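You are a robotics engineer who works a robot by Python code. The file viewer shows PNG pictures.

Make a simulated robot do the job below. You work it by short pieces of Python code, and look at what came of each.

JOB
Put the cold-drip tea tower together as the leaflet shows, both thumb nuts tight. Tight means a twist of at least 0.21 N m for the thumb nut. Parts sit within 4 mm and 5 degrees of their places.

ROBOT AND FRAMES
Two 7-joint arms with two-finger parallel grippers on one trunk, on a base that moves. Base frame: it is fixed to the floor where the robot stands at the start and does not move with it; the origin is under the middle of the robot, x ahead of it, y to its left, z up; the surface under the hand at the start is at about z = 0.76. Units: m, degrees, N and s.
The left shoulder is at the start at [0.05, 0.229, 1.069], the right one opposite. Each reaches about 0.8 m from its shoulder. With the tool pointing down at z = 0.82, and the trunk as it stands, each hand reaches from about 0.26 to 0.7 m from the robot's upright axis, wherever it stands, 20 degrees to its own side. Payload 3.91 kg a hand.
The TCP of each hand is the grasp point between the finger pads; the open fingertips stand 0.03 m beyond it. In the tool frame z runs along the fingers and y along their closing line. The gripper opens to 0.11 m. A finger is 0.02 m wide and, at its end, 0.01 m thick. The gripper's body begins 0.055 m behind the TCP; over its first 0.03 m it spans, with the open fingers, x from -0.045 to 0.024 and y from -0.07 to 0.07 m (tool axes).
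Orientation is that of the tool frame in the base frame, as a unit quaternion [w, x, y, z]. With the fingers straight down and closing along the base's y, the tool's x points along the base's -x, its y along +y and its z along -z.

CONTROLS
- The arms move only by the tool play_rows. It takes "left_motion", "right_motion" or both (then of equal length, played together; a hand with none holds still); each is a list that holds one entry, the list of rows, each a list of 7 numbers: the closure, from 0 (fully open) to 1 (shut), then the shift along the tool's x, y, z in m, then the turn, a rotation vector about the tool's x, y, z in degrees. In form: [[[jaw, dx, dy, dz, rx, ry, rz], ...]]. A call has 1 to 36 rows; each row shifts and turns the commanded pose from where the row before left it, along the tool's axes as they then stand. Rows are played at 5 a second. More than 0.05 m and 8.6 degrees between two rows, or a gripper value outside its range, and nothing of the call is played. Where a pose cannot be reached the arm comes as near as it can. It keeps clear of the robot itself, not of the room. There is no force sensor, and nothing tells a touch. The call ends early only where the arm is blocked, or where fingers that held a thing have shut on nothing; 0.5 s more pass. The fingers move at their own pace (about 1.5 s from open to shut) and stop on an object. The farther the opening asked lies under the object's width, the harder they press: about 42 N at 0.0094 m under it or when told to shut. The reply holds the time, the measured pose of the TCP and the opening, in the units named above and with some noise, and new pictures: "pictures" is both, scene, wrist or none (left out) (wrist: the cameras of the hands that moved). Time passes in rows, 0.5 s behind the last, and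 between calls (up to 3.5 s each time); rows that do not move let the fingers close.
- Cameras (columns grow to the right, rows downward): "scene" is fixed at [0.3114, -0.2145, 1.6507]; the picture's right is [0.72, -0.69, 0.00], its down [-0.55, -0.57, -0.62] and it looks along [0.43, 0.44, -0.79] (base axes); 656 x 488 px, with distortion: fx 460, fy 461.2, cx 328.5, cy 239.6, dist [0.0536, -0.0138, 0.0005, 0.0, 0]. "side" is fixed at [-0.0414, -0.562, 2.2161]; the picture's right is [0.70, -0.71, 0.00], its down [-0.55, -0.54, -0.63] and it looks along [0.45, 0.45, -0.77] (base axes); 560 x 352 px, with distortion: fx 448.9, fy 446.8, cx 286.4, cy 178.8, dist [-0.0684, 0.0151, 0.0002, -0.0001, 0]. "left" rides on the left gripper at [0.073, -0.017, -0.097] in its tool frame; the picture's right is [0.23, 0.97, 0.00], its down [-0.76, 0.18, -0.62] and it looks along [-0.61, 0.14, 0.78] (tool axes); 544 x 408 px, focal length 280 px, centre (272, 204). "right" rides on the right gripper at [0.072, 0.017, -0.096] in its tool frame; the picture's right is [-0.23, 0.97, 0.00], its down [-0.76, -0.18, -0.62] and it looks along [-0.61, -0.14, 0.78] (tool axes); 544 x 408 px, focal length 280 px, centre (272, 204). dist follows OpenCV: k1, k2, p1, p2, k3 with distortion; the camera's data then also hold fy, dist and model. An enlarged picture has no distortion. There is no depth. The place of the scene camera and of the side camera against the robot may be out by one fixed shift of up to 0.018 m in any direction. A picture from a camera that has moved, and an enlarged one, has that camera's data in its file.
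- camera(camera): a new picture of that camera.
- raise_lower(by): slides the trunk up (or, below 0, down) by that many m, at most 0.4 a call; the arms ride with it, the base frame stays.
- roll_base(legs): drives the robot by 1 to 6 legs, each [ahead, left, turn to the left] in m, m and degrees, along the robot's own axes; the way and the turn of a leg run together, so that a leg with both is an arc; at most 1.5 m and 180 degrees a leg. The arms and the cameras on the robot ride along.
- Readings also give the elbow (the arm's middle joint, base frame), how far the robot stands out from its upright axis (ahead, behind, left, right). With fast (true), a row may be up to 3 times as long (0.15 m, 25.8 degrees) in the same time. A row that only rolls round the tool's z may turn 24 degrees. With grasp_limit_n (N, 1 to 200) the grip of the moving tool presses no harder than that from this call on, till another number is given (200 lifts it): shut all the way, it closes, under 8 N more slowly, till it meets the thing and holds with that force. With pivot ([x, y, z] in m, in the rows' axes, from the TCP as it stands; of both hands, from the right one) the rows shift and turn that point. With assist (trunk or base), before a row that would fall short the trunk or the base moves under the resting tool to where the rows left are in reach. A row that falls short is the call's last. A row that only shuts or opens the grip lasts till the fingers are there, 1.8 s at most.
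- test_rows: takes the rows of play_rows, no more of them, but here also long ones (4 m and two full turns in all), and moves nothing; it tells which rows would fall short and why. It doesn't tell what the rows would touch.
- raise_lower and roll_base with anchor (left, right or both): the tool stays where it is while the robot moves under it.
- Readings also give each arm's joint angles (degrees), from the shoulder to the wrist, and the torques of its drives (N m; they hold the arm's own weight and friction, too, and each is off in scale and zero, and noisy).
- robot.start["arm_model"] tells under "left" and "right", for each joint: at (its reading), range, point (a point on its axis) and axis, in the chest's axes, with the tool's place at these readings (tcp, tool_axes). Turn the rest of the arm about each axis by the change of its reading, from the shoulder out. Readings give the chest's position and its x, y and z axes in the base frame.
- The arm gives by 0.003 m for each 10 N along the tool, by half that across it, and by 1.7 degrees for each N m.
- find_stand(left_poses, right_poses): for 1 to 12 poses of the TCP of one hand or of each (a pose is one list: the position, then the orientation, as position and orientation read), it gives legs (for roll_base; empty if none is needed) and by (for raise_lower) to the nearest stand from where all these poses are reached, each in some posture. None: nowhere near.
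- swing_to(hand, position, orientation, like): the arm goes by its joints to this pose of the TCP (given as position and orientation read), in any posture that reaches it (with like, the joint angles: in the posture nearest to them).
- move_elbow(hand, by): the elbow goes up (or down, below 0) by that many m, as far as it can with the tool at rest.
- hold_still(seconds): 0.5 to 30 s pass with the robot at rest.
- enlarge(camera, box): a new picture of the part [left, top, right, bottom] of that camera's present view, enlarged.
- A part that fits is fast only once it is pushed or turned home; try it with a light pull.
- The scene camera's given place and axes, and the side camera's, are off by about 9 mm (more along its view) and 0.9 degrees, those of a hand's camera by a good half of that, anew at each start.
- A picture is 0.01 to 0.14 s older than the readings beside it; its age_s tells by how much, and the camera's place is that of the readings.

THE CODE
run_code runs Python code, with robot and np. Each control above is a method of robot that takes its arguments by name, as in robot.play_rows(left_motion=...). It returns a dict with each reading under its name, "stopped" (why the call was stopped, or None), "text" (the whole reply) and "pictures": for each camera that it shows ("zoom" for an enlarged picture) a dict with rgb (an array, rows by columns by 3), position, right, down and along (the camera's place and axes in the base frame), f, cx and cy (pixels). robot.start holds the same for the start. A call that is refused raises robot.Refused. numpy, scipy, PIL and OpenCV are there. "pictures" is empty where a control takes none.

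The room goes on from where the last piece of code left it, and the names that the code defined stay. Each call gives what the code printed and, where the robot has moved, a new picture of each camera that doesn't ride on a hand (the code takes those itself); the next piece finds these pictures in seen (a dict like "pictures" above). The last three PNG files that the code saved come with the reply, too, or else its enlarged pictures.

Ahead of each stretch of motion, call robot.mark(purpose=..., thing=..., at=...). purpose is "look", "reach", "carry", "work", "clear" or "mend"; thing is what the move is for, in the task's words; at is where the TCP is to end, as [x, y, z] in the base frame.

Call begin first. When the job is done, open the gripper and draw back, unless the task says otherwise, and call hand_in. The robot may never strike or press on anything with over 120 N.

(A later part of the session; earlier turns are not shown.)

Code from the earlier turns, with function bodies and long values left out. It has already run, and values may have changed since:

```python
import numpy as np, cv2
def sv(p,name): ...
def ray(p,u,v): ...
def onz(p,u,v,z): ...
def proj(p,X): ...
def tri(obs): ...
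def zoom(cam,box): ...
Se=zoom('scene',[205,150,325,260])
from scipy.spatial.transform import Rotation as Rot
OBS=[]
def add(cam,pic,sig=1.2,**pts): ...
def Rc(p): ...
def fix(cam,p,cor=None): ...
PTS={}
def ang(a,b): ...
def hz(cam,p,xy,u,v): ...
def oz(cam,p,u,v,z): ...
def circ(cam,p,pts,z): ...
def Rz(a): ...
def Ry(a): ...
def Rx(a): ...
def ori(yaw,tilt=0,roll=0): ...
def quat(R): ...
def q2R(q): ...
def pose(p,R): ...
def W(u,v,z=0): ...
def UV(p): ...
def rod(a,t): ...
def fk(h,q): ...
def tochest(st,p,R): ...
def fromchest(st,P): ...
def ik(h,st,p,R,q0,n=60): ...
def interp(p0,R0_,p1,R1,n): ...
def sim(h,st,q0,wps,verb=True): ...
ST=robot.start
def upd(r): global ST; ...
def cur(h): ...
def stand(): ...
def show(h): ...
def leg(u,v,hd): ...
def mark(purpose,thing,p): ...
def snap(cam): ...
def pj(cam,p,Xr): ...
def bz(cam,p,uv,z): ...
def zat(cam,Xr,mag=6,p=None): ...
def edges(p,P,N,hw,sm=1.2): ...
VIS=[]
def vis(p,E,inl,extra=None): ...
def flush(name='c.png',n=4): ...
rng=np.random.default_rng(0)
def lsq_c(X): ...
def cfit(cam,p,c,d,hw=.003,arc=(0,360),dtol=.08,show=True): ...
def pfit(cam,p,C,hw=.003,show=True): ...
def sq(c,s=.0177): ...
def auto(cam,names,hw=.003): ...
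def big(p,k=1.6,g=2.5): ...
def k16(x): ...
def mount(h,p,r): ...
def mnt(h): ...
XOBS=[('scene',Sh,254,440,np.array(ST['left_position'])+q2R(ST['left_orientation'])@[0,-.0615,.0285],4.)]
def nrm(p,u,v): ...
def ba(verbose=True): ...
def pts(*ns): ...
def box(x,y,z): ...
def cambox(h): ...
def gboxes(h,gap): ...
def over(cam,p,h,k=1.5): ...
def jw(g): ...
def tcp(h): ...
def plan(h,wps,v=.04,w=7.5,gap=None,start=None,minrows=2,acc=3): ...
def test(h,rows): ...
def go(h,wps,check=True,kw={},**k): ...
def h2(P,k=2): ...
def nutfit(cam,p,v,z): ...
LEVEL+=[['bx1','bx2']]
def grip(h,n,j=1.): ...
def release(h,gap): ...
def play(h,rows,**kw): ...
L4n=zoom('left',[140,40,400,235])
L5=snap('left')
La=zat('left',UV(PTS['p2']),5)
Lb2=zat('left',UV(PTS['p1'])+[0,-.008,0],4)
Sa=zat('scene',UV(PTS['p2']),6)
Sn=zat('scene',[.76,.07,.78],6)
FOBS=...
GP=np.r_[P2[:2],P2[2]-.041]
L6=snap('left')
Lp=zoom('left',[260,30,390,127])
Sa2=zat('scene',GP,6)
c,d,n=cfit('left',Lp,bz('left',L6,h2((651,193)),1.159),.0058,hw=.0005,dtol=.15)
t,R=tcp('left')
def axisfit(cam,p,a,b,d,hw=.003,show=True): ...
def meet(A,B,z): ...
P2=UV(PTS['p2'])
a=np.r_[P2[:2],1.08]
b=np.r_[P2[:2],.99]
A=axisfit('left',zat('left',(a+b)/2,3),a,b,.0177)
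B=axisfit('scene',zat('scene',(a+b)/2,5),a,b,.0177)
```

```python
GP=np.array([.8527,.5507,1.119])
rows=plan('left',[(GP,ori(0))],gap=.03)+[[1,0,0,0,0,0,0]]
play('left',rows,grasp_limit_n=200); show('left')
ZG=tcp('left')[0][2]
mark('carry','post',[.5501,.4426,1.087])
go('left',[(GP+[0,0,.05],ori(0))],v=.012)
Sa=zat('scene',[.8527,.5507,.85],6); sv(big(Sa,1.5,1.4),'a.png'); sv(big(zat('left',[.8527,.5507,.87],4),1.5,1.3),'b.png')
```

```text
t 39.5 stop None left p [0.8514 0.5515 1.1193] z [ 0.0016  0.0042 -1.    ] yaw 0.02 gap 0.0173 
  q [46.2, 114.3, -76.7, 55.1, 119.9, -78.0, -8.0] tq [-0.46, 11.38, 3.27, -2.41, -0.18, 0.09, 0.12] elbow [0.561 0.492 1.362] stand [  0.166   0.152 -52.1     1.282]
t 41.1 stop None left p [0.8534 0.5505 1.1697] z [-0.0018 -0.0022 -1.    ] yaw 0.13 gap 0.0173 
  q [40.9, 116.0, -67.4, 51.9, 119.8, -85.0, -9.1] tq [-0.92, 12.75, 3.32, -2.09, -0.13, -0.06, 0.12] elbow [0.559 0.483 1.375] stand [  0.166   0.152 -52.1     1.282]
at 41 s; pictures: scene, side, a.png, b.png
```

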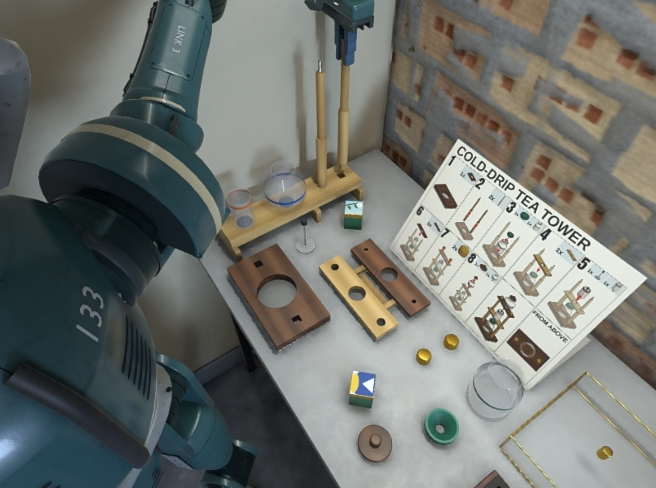

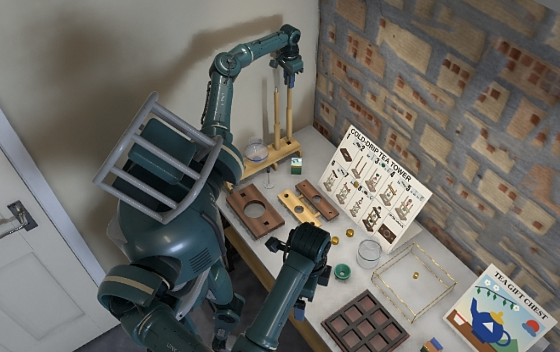

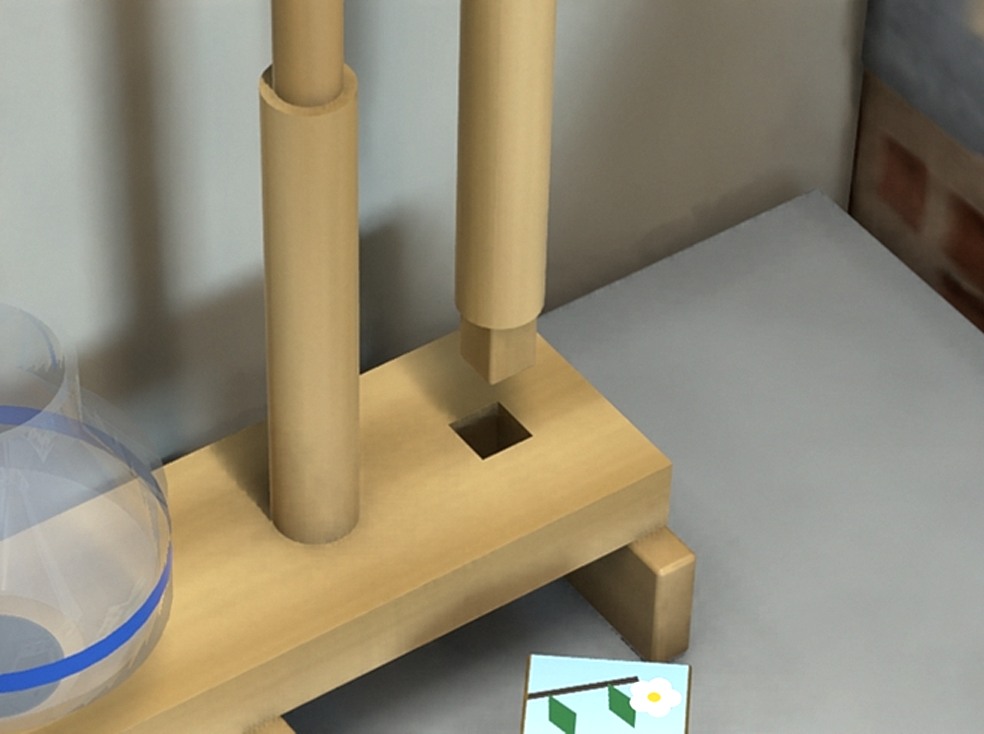

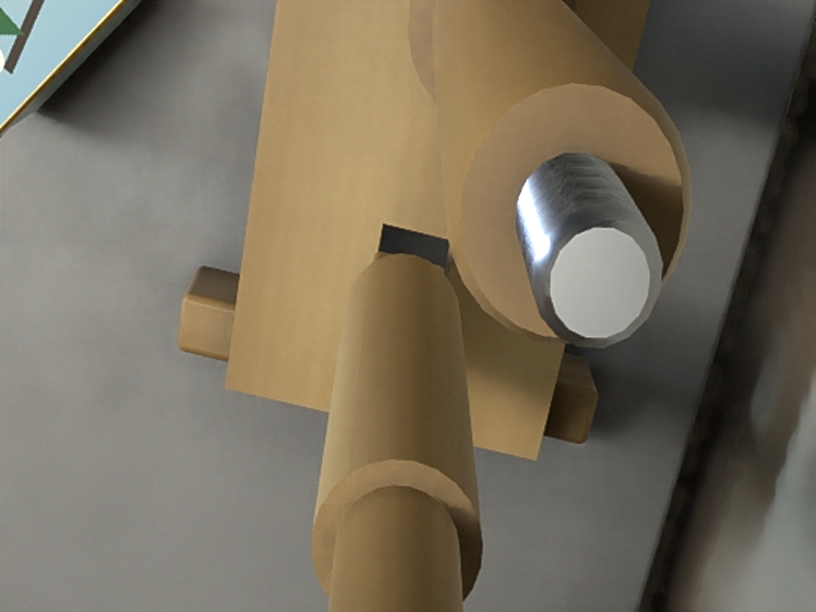

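```python
print('rack hole',bz('scene',Sa,h2([(450,425),(498,402),(532,435),(485,459)],1.5),.8235))
t,R=tcp('left'); a=t+R@[0,0,.17]; b=t+R@[0,0,.285]
La=zat('left',b,4)
A=axisfit('left',La,a,b,.025); B=axisfit('scene',zat('scene',(a+b)/2,5),a,b,.025); print(meet(A,B,1.0),meet(A,B,.85)); VIS.clear()
for z in(.848,.85,.852):
    X=bz('scene',Sa,h2([(461,354),(491,385),(536,362)],1.5),z); print(z,(X[0]+X[2])/2,X[0]-X[1],X[2]-X[1])
print('wall',bz('left',L5,h2([(668,0),(580,298),(690,0)]),.761))
q=ST['left_joint angles']
for st in[(.166,.04,-21,1.282),(.16,.05,-17,1.282)]:
    print(st,fromchest(st,[.05,.229,0]))
    sim('left',st,q,[('mid',[.68,.37,1.17],ori(0)),('sL',[.55,.4426,1.09],ori(0)),('up',[.55,.4426,1.19],ori(0)),('p1u',[.793,.55,1.205],ori(0)),('p1',[.793,.55,1.12],ori(0)),('mid',[.75,.36,1.17],ori(0)),('sR',[.55,.273,1.13],ori(0)),('sR',[.55,.273,1.09],ori(0)),('up',[.55,.273,1.18],ori(0))])
```

```text
rack hole [[0.8454 0.56   0.8235]
 [0.8622 0.5603 0.8235]
 [0.8625 0.5436 0.8235]
 [0.8458 0.543  0.8235]]
[0.854  0.5499 1.    ] [0.8535 0.5494 0.85  ]
0.848 [0.8571 0.5537 0.848 ] [0.0002 0.0152 0.    ] [0.0159 0.0008 0.    ]
0.85 [0.8559 0.5519 0.85  ] [ 0.0002  0.0151 -0.    ] [ 0.0159  0.0008 -0.    ]
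0.852 [0.8546 0.5501 0.852 ] [ 0.0002  0.0151 -0.    ] [ 0.0158  0.0008 -0.    ]
wall [[0.7774 0.6418 0.761 ]
 [1.0456 0.643  0.761 ]
 [0.7734 0.6589 0.761 ]]
(0.166, 0.04, -21, 1.282) [0.2947 0.2359 1.282 ]
mid      err 0.0001 end 0.0000 q [  5 102  -1 102 102 -92  32] elbow [0.417 0.514 1.346] vmax 0.526
sL       err 0.0000 end 0.0000 q [ 38 127 -63 123 106 -60  20] elbow [0.295 0.513 1.423] vmax 0.522
up       err 0.0000 end 0.0000 q [ 41 134 -50 119 118 -76  14] elbow [0.262 0.499 1.444] vmax 0.511
p1u      err 0.0001 end 0.0000 q [-50 121  20  30 128 -92 -20] elbow [0.517 0.432 1.374] vmax 0.514
p1       err 0.0001 end 0.0000 q [-55 116  21  38 129 -80 -17] elbow [0.513 0.447 1.348] vmax 0.447
mid      err 0.0001 end 0.0000 q [-26 119  13  85 118 -78  22] elbow [0.47  0.457 1.413] vmax 0.468
sR       err 0.0000 end 0.0000 q [ 16 115 -18 137 106 -72  58] elbow [0.382 0.506 1.408] vmax 0.506
sR       err 0.0000 end 0.0000 q [ 10 112 -21 138  98 -68  61] elbow [0.398 0.508 1.391] vmax 0.508
up       err 0.0000 end 0.0000 q [ 20 118 -13 135 116 -78  55] elbow [0.365 0.504 1.423] vmax 0.507
(0.16, 0.05, -17, 1.282) [0.2748 0.2544 1.282 ]
mid      err 0.0001 end 0.0000 q [-20 112  17  99 110 -83  31] elbow [0.415 0.509 1.391] vmax 0.545
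sL       err 0.0001 end 0.0000 q [ 30 121 -51 121 105 -62  24] elbow [0.297 0.535 1.414] vmax 0.544
up       err 0.0000 end 0.0000 q [ 34 127 -39 118 117 -77  19] elbow [0.266 0.523 1.438] vmax 0.534
p1u      err 0.0001 end 0.0000 q [-61 129  26  21 134 -93 -22] elbow [0.521 0.425 1.363] vmax 0.533
p1       err 0.0001 end 0.0001 q [-65 124  26  32 134 -81 -18] elbow [0.513 0.444 1.342] vmax 0.444
mid      err 0.0000 end 0.0000 q [-36 128  18  80 125 -75  20] elbow [0.47  0.446 1.429] vmax 0.461
sR       err 0.0000 end 0.0000 q [ -6 122   1 133 111 -64  58] elbow [0.388 0.494 1.444] vmax 0.494
sR       err 0.0000 end 0.0000 q [-14 121   0 134 103 -58  61] elbow [0.409 0.49  1.434] vmax 0.494
up       err 0.0000 end 0.0000 q [  1 124   3 131 119 -72  54] elbow [0.367 0.496 1.455] vmax 0.496
at 41 s; pictures: 272_zoom.png, 274_zoom.png
```

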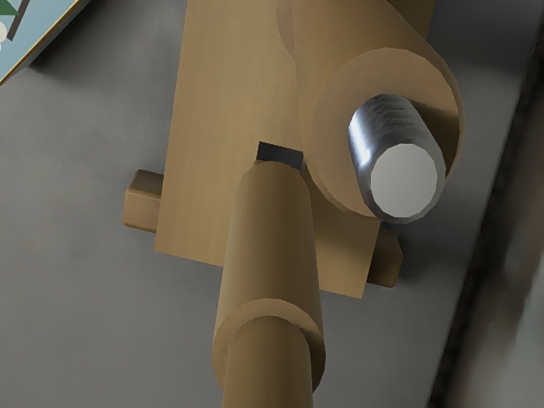

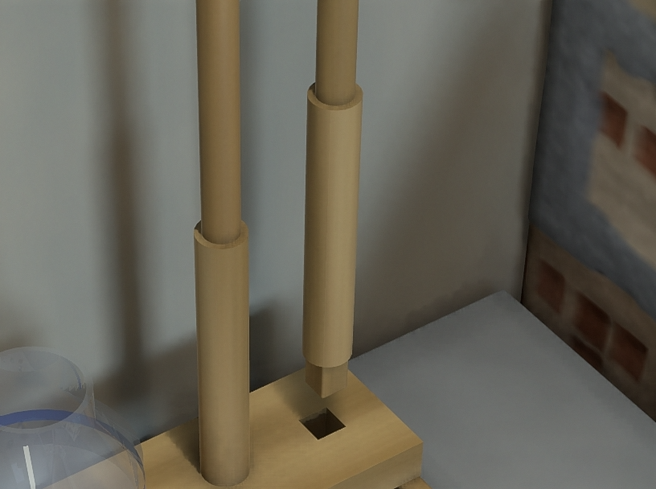

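```python
s=stand(); L2S=(.166,.04,-21); dth=L2S[2]-s[2]
mid=Rz(-dth)@np.array([.56-L2S[0],.4426-L2S[1],0])+[s[0],s[1],1.165]; print(mid)
go('left',[([.845,.49,1.17],ori(-4)),([.79,.37,1.168],ori(-20)),(mid,ori(-dth))])
r=upd(robot.roll_base(legs=[leg(*L2S)])); show('left')
sv(big(zat('scene',[.55,.44,.82],6),1.5,1.4),'a.png'); sv(big(snap('left'),2,1.3),'b.png')
```

```text
[0.7113 0.2929 1.165 ]
t 43.7 stop None left p [0.7097 0.2947 1.1632] z [ 0.0039 -0.0007 -1.    ] yaw -31.33 gap 0.0173 
  q [42.2, 130.3, -53.1, 119.7, 114.0, -73.7, 16.5] tq [1.02, 7.51, 3.97, -2.16, -0.03, -0.09, 0.01] elbow [0.499 0.501 1.431] stand [  0.167   0.153 -52.1     1.282]
t 45.7 stop None left p [0.5568 0.4442 1.1634] z [-0.0042  0.0017 -1.    ] yaw -0.33 gap 0.0173 
  q [41.8, 130.1, -52.7, 119.5, 114.0, -74.1, 16.7] tq [0.45, 7.49, 4.21, -1.53, -0.09, -0.04, 0.06] elbow [0.277 0.508 1.428] stand [  0.165   0.041 -21.1     1.282]
at 46 s; pictures: scene, side, a.png, b.png
```

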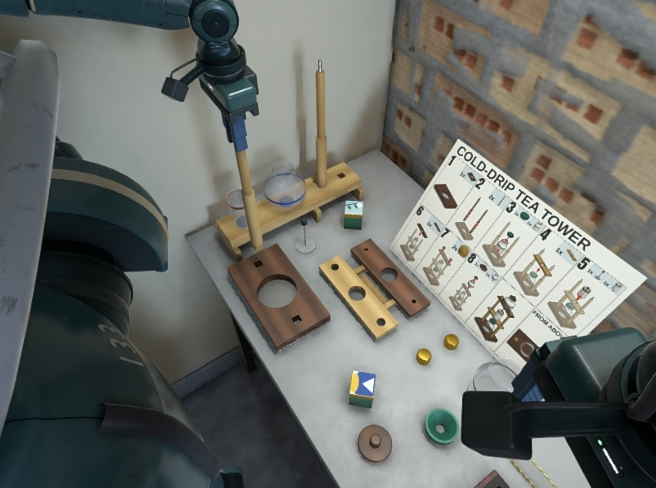

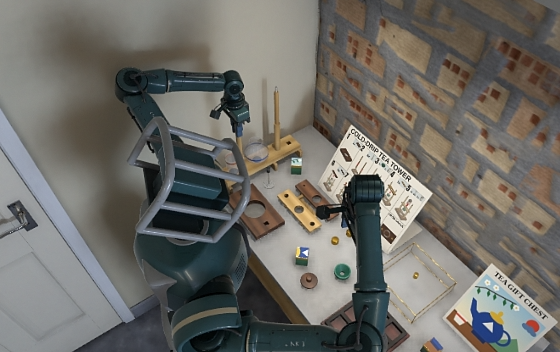

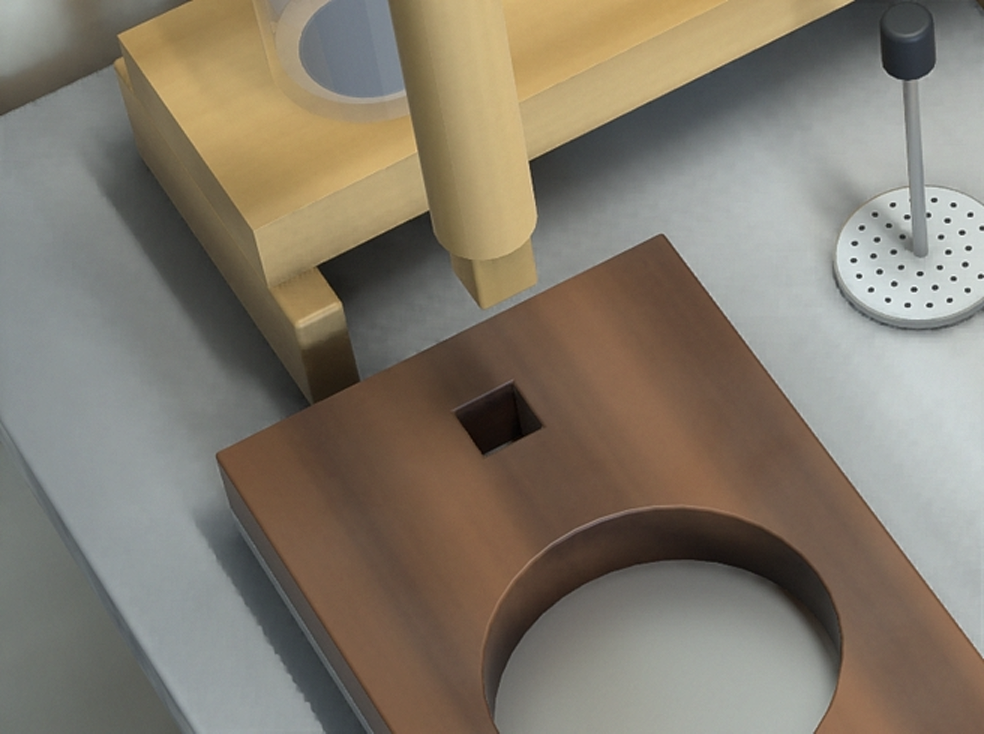

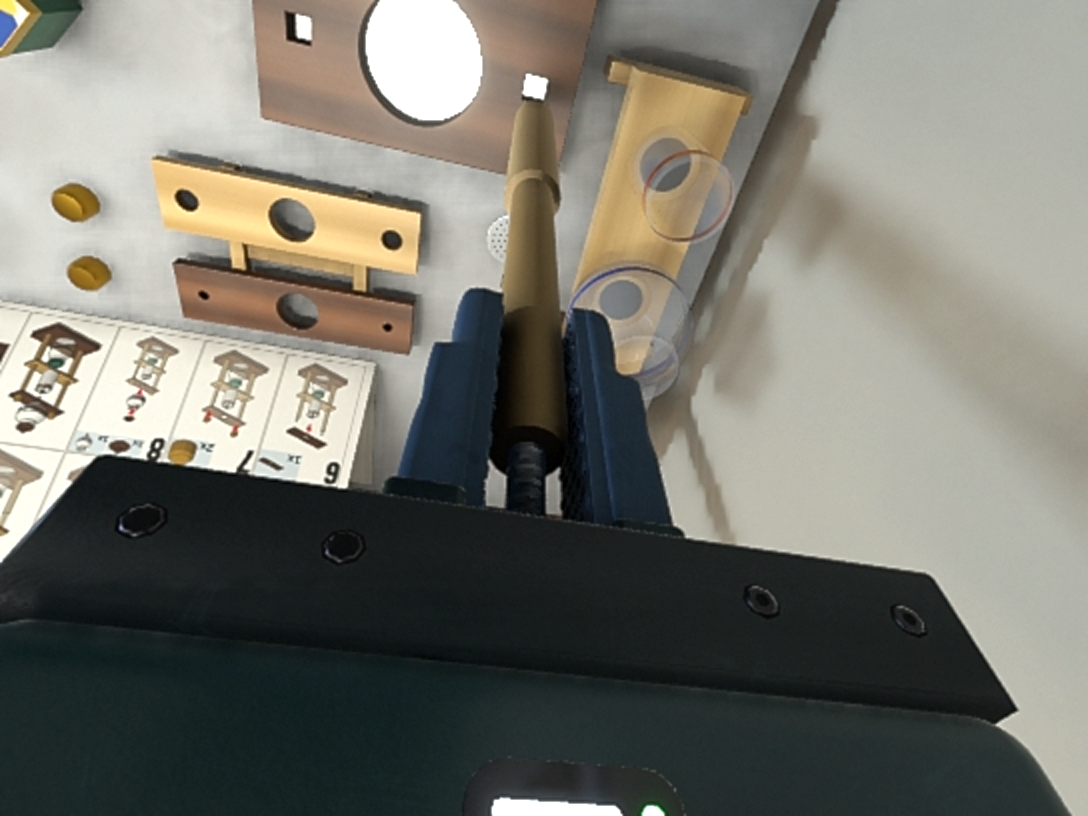

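```python
auto('left',['shL','shC','shR','tpL','tpC','tpR','hole'],.002)
La=zat('left',[.555,.4426,.80],6); sv(big(La,2,1.1),'a.png')
R7=snap('right'); Lc=zoom('left',[260,55,400,205]); sv(np.hstack([big(R7,1.5,1.6),big(Lc,1.5,1.2)]),'b.png'); flush()
```

```text
left shL [0.8 0.6] [np.float64(0.018995375903564288), 72]
left shC [0.6 0.9] [np.float64(0.03873677496953204), 72]
left shR [0.6 1.2] [np.float64(0.018980110183497826), 72]
left tpL [0.4 0.9] [np.float64(0.00989274292698064), 72]
left tpC [0.7 1. ] [np.float64(0.03935007922184973), 70]
left tpR [0.4 1.5] [np.float64(0.00987128309528497), 72]
left hole [1.7 1.5] [np.float64(0.08704311441317593), 54]
at 46 s; pictures: a.png, b.png, c.png
```

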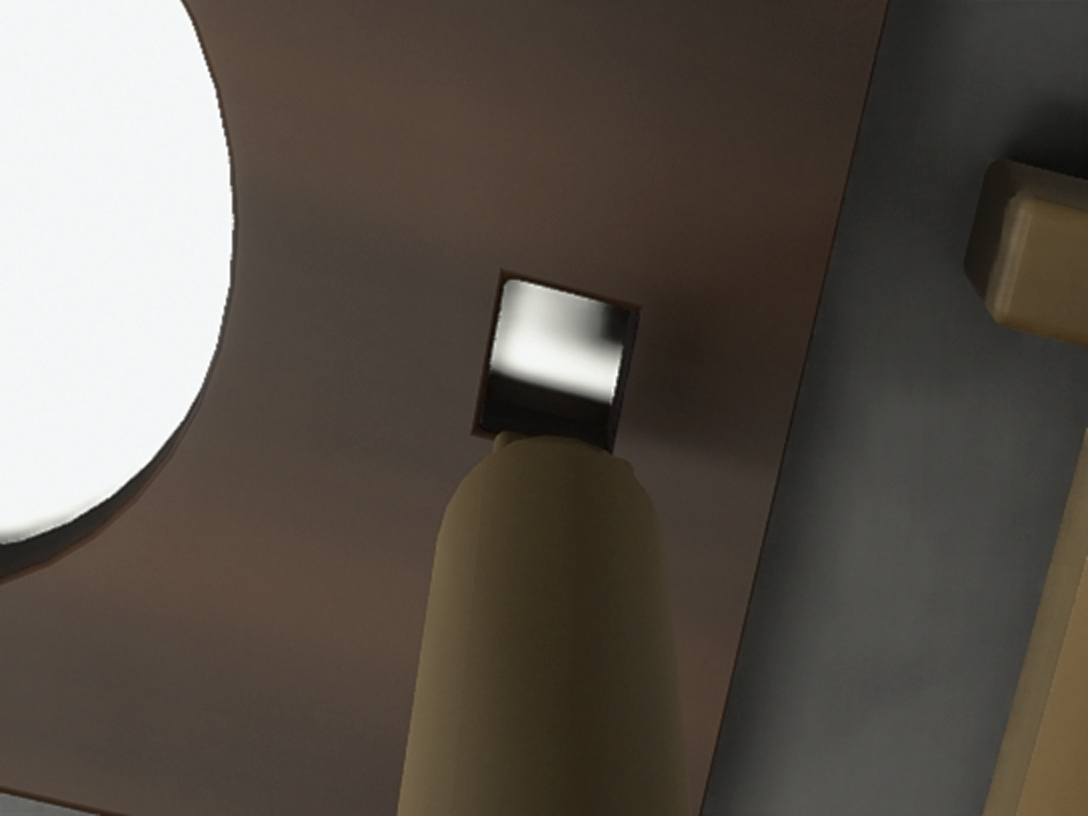

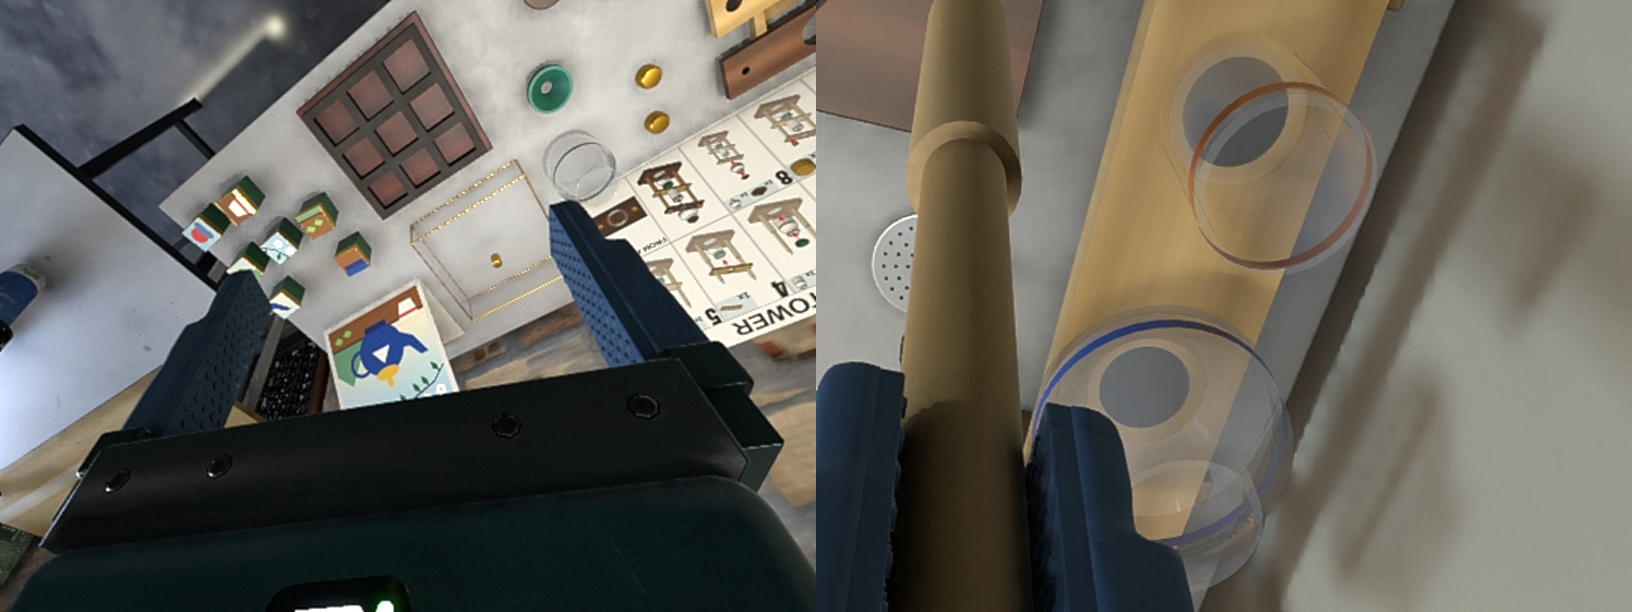

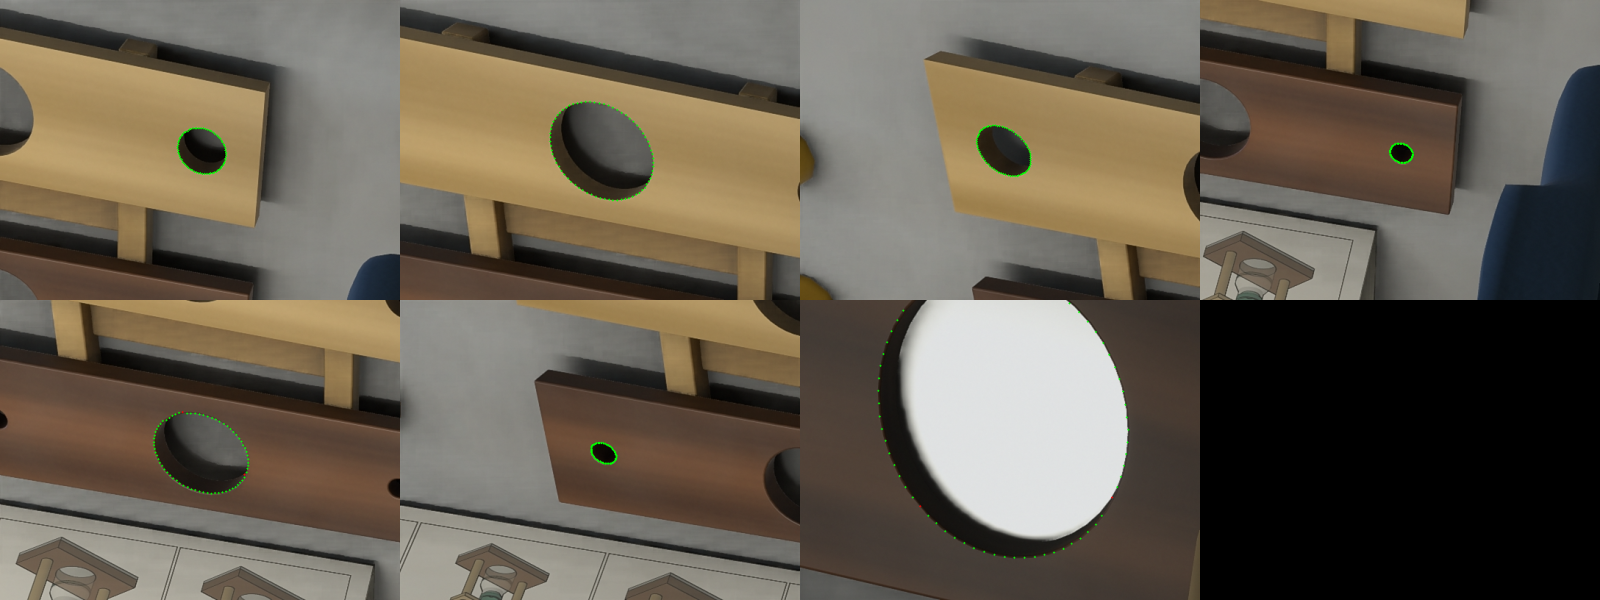

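```python
auto('right',['fun','tpR'],.003); VIS.clear()
X=bz('left',La,h2([(500,268),(643,306),(470,435)]),.7953); c=(X[1]+X[2])/2; print('socket',c,X[1]-X[0],X[2]-X[0]); add('left',La,sig=.5,sL=pj('left',La,c))
add('left',Lc,sig=1,cupH=h2((1236-816,112),1.5),globeH=h2((1144-816,386),1.5),cupT=h2((1284-816,183),1.5)); add('scene',Se,cupT=(213,208))
ba(); pts('sL','sR','hole','cupH','cupT','globeH','p1')
ZB=UV(PTS['sL'])[2]
t,R=tcp('left'); zt=t[2]-.3167
X=bz('left',La,h2([(500,268),(643,306),(470,435)]),ZB); c=(X[1]+X[2])/2
Y=bz('left',La,h2([(498,431),(634,461)]),zt); w=np.linalg.norm(Y[1]-Y[0]); tip=Y.mean(0)+[w/2,0,0]
print('left: tenon',tip,'w',w,'dir',Y[1]-Y[0],'offset',tip-c)
Sa=zat('scene',[.55,.44,.82],6); Z=bz('scene',Sa,h2([(451,269),(484,310),(539,283)],1.5),zt); print('scene: offset',(Z[0]+Z[2])/2-UV(PTS['sL']),Z[0]-Z[1],Z[2]-Z[1]); print(t,R[:,2]); sv(big(Sa,1.5,1.4),'a.png')
```

```text
right fun [ 0.4 -1.2] [np.float64(0.05991031485222226), 72]
right tpR [ 0.5 -1.1] [np.float64(0.009908629710484037), 72]
socket [0.5515 0.4435 0.7953] [0.0001 0.0179 0.    ] [ 0.0185 -0.      0.    ]
outliers []
finger/x res [-0.4  0.8 -0.7  0.4 -0.1 -0.2 -0.7  0.8 -1.1 -0.   0.4  1.6  0.2  0.3 -0.  -1.9  0.6  0.2  0.1 -0.3 -0.4  0.4  0.6 -0.3 -0.7  0.  -0.3 -0.4 -0.3 -0.6 -0.
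  0.1  0.5 -1.9 -0.3 -2.5 -0.8 -0.9 -1.5 -1.  -0.2 -1.1  0.7  1.6] FP [0.01   0.0005 0.0285]
scene [0.6 4.1 4.1] [ 0.88 -0.26 -0.29]
side [-6.9 -0.2 -5.8] [ 0.5   0.05 -0.07]
left [ 2.2  0.5 -8.2] [-0.11  0.37  0.42]
right [  3.4  -1.2 -13.4] [ 0.03 -0.06  0.3 ]
sd sR [0.0004 0.0004 0.0007] view noise max [0.0003 0.0007 0.0007 0.0019 0.001  0.0008]
sL [0.5507 0.443  0.7946]; sR [0.5502 0.2734 0.7945]; hole [0.5506 0.3583 0.7944]; cupH [0.5731 0.5481 0.8257]; cupT [0.5727 0.5476 0.9086]; globeH [0.6875 0.549  0.8257]; p1 [0.7933 0.55   1.1605]
left: tenon [0.5582 0.4444 0.8462] w 0.015486809163050357 dir [-0.0004  0.0155  0.    ] offset [0.0069 0.0009 0.0516]
scene: offset [0.007  0.0022 0.0516] [-0.0008  0.0157  0.    ] [ 0.0151 -0.0001  0.    ]
[0.557  0.4436 1.1629] [-0.0046  0.0025 -1.    ]
at 46 s; pictures: a.png
```

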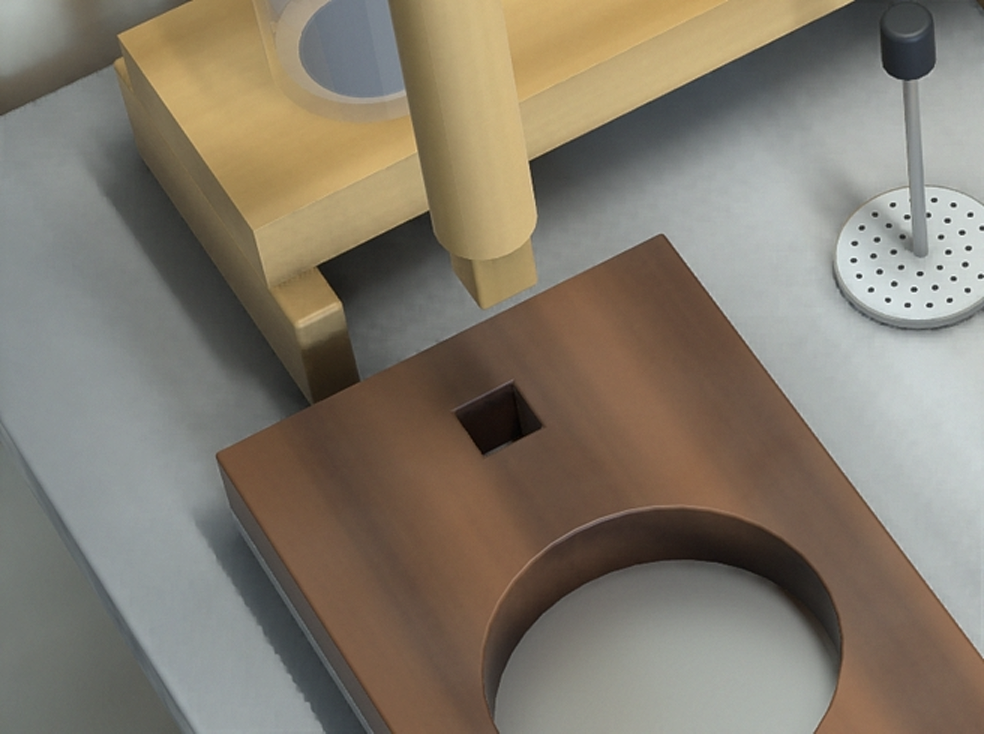

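```python
def rel(h,ds,rot=None,**k):
    t,R=tcp(h); R1=R if rot is None else Rot.from_rotvec(rot,degrees=True).as_matrix()@R
    return go(h,[(t+np.array(d,float),R1) for d in ds],check=False,start=(t,R),**k)
rel('left',[[-.0069,-.0009,-.025],[-.0069,-.0009,-.043]],rot=[0,0,-1],v=.012)
Sa=zat('scene',[.55,.44,.82],6); La=zat('left',[.555,.4426,.80],6)
def crop(p,c,r=110,k=4,g=1.5):
    x,y=int(round(c[0]))-r,int(round(c[1]))-r; H,Wd=p['rgb'].shape[:2]; x=min(max(x,0),Wd-2*r); y=min(max(y,0),H-2*r)
    q={a:b for a,b in p.items() if a!='_s'}; q['rgb']=big({'rgb':p['rgb'][y:y+2*r,x:x+2*r]},k,g); q['f']=p['f']*k; q['cx']=(p['cx']-x+.5)*k-.5; q['cy']=(p['cy']-y+.5)*k-.5; return q
def two(h,X,gl=2,gs=1.5):
    a=zat(h,X,6); b=zat('scene',X,6); a=crop(a,pj(h,a,X),100,4,gl); b=crop(b,pj('scene',b,X),100,4,gs); sv(np.hstack([a['rgb'],b['rgb']]),'a.png'); return a,b
Ca,Cb=two('left',UV(PTS['sL']))
```

```text
t 47.3 stop None left p [0.5507 0.4418 1.1213] z [-0.0063  0.0035 -1.    ] yaw -1.02 gap 0.0173 
  q [41.4, 128.4, -59.5, 122.2, 109.1, -67.2, 17.8] tq [0.44, 7.61, 3.95, -1.33, -0.13, -0.04, 0.07] elbow [0.284 0.512 1.425] stand [  0.165   0.04  -21.1     1.282]
at 47 s; pictures: scene, side, a.png
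```

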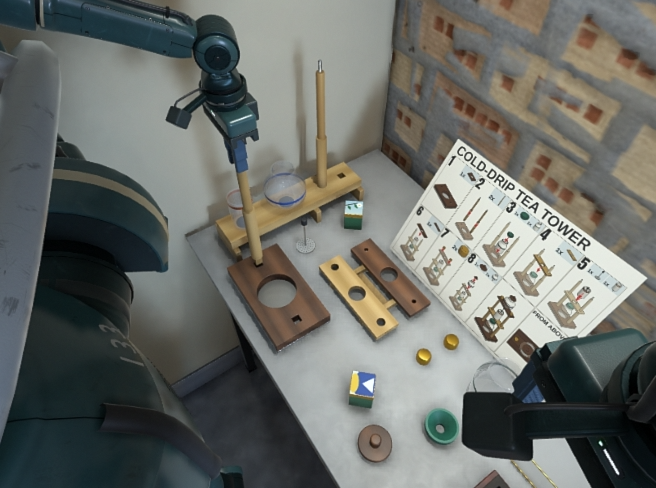

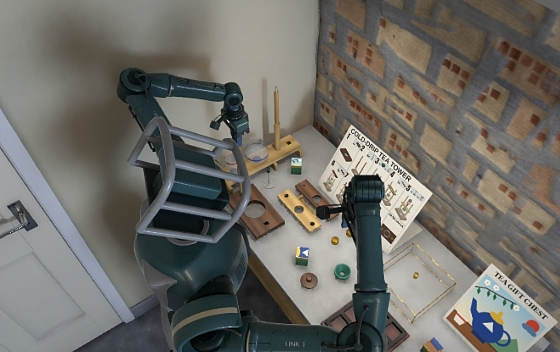

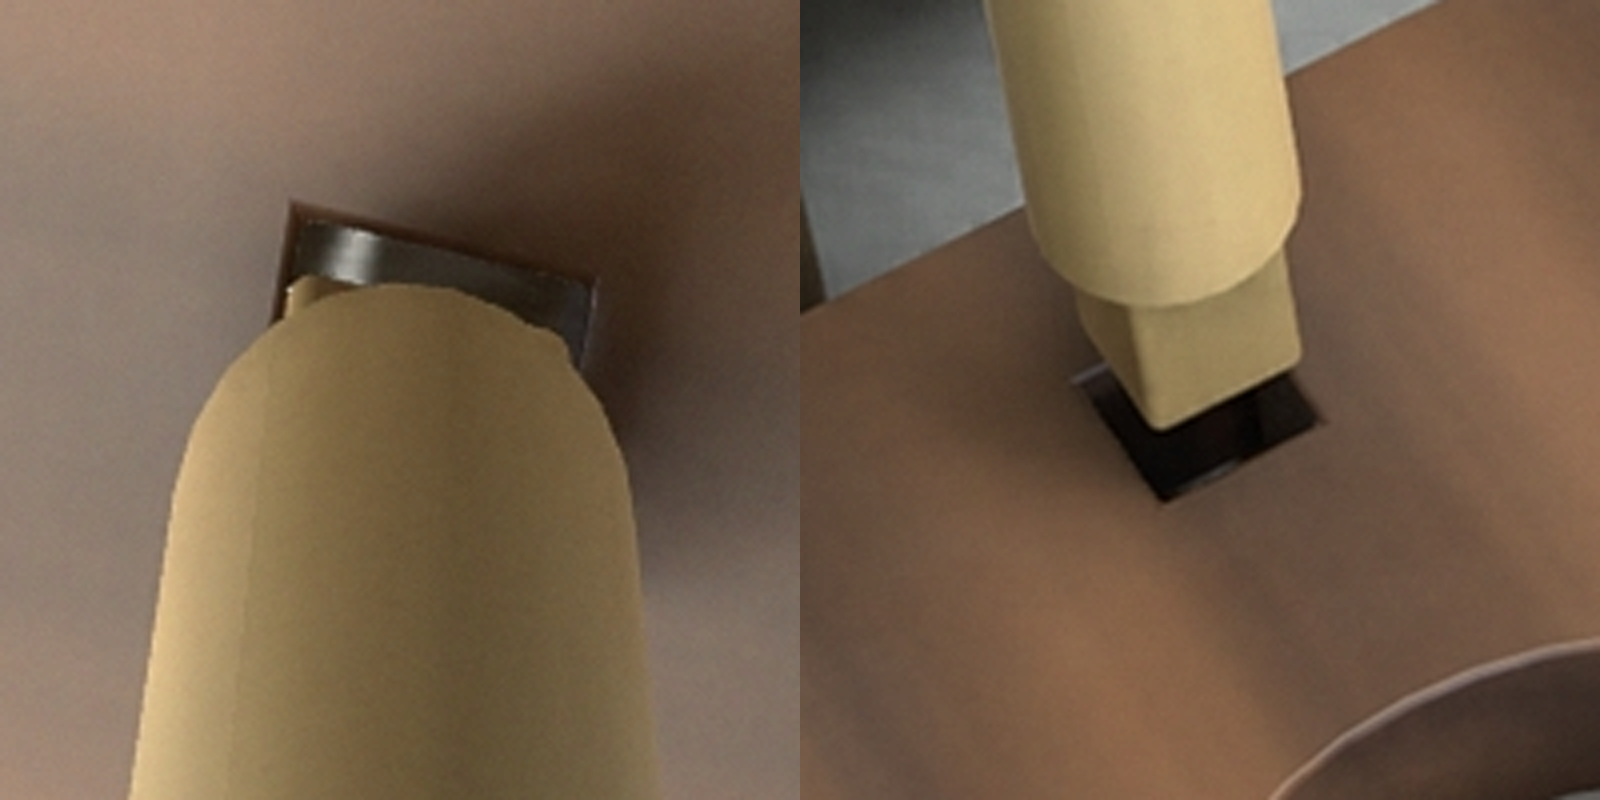

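```python
def tenon(sock_l,ten_l,sock_s,ten_s):
    for dz in(0,.001):
        zt=tcp('left')[0][2]-TL+dz
        X=bz('left',Ca,sock_l,ZB); Y=bz('left',Ca,ten_l,zt); wx=np.linalg.norm(X[1]-X[0]); wy=np.linalg.norm(Y[1]-Y[0])
        ya=lambda d: np.degrees(np.arctan2(-d[0],d[1]))
        print('left',(Y.mean(0)+[wy/2,0,0]-X.mean(0)-[wx/2,0,0])*1000,'w',round(wx,4),round(wy,4),'yaw',round(ya(Y[1]-Y[0])-ya(X[1]-X[0]),1))
        X=bz('scene',Cb,np.array(sock_s)-[800,0],ZB); Y=bz('scene',Cb,np.array(ten_s)-[800,0],zt)
        print('scene',(Y.mean(0)-X.mean(0))*1000,'yaw',round(ya(Y[0]-Y[1])-ya(X[0]-X[1]),1))
TL=.3167
tenon([(290,200),(603,279)],[(293,275),(568,338)],[(1068,381),(1328,422)],[(1081,320),(1305,358)])
```

```text
left [ 0.6247 -0.6094  9.5651] w 0.0182 0.0156 yaw 1.1
scene [ 0.6992 -0.1162  9.5651] yaw -0.8
left [ 0.4384 -0.6494 10.5651] w 0.0182 0.0156 yaw 1.1
scene [ 0.4529 -0.8313 10.5651] yaw -0.8
at 47 s; pictures: none, as the robot has not moved
```

```python
rel('left',[[-.0005,.0006,-.005],[-.0005,.0006,-.0145]],v=.005)
Ca,Cb=two('left',UV(PTS['sL']))
```

```text
t 48.7 stop None left p [0.5494 0.4428 1.1066] z [-0.0043  0.0037 -1.    ] yaw -0.91 gap 0.0173 
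  q [40.9, 127.5, -61.8, 122.5, 107.4, -64.8, 18.3] tq [0.26, 7.69, 4.21, -1.27, -0.14, -0.17, 0.11] elbow [0.287 0.513 1.42 ] stand [  0.165   0.04  -21.1     1.282]
at 49 s; pictures: scene, side, a.png
```

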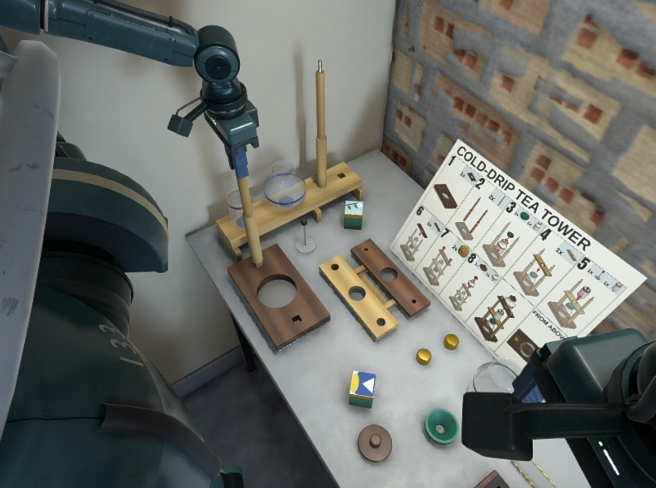

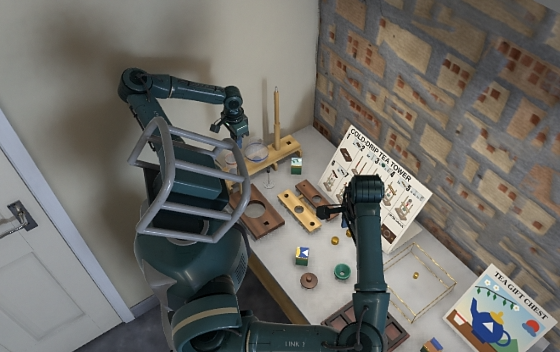

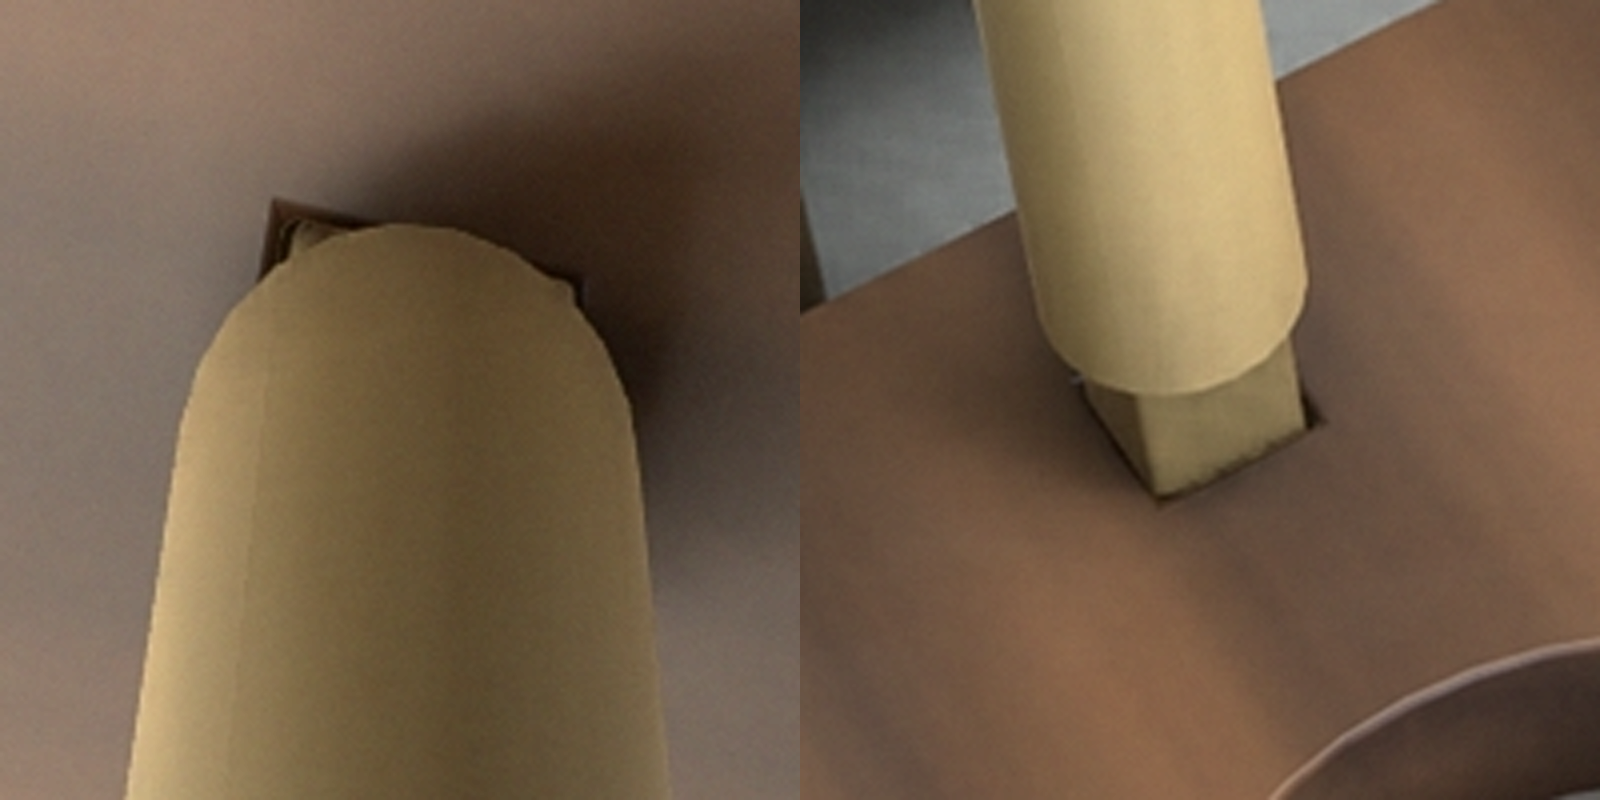

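```python
def force(h,tq0):
    q=ST[h+'_joint angles']; t,R,P,A=fk(h,q); J=np.cross(A,t-P); d=np.array(ST[h+'_joint torques'])-tq0; w=1/np.array([.5,.5,.3,.3,.1,.1,.05])
    return (Rz(stand()[2])@np.linalg.lstsq(J*w[:,None],d*w,rcond=None)[0]).round(1)
tq0=np.array(ST['left_joint torques'])
mark('work','post',[.55,.443,1.089])
rel('left',[[0,0,-.024]],v=.007); print('push',force('left',tq0))
Ca,Cb=two('left',UV(PTS['sL']))
```

```text
t 50.3 stop None left p [0.5495 0.4426 1.0875] z [-0.0045  0.0057 -1.    ] yaw -1.02 gap 0.0173 
  q [39.9, 125.8, -64.1, 122.4, 105.0, -61.9, 19.4] tq [-1.86, 4.3, 0.69, 0.2, -0.25, 0.22, 0.12] elbow [0.295 0.517 1.414] stand [  0.164   0.04  -21.1     1.282]
push [  1.7  -0.4 -16.4]
at 50 s; pictures: scene, side, a.png
```

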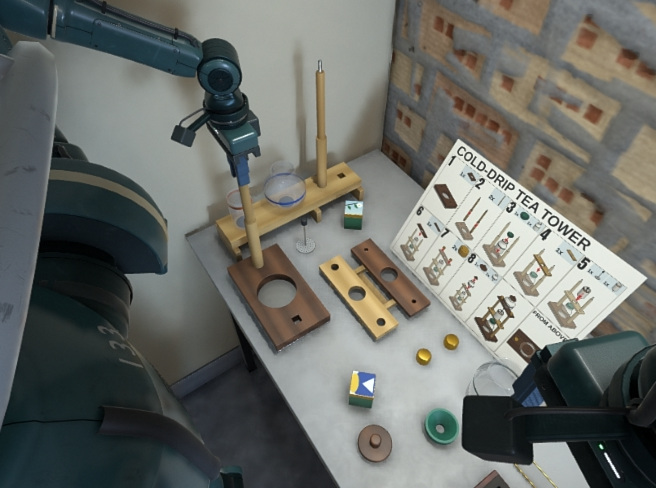

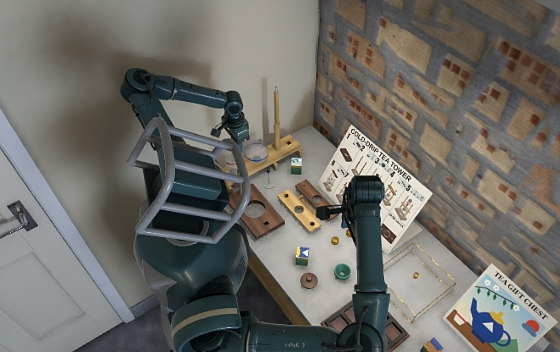

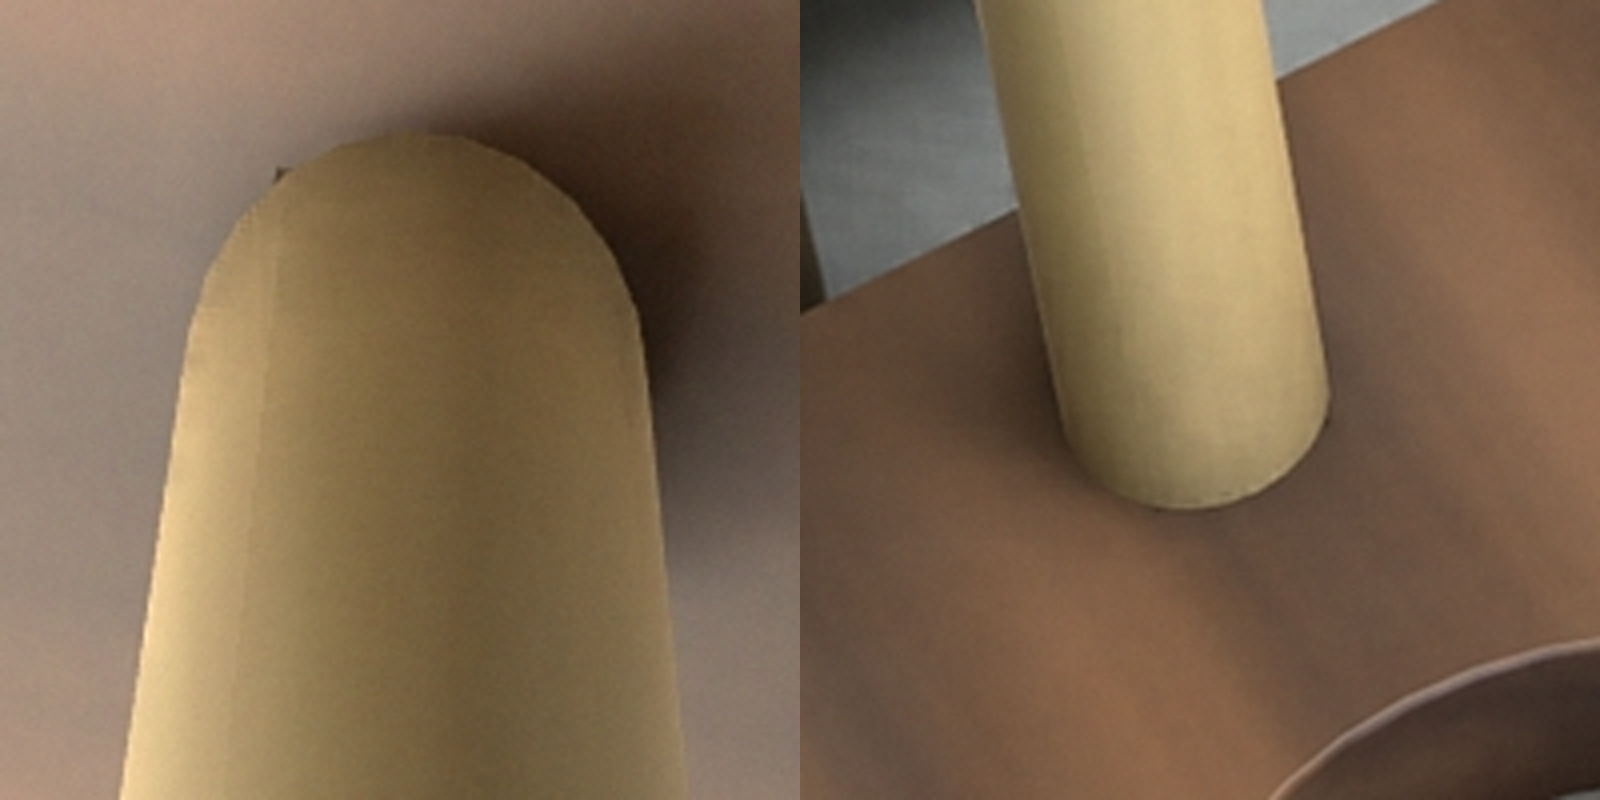

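```python
rel('left',[[0,0,-.004]],v=.005); f=force('left',tq0); print('push',f); z0=tcp('left')[0][2]
up=(.009 if f[2]<-22 else 0)+.003
rel('left',[[0,0,up]],v=.006); print('pull',force('left',tq0),'rise',tcp('left')[0][2]-z0)
Ca,Cb=two('left',UV(PTS['sL']))
```

```text
t 51.1 stop None left p [0.5496 0.4421 1.0874] z [-0.0045  0.0057 -1.    ] yaw -1.02 gap 0.0173 
  q [39.8, 125.6, -64.0, 122.3, 104.9, -62.0, 19.5] tq [-3.1, 2.22, -1.26, 0.42, -0.19, 0.48, 0.05] elbow [0.293 0.518 1.41 ] stand [  0.164   0.04  -21.1     1.282]
push [  2.9  -0.7 -25.4]
t 52.4 stop None left p [0.5486 0.4422 1.0907] z [-0.0023  0.0038 -1.    ] yaw -1.02 gap 0.0173 
  q [40.0, 126.2, -63.7, 122.6, 105.4, -62.3, 19.2] tq [1.14, 8.5, 3.88, -1.13, -0.05, -0.18, 0.0] elbow [0.294 0.519 1.415] stand [  0.167   0.04  -21.1     1.282]
pull [-0.5 -0.2  0.7] rise 0.003426956876004583
at 52 s; pictures: scene, side, a.png
```

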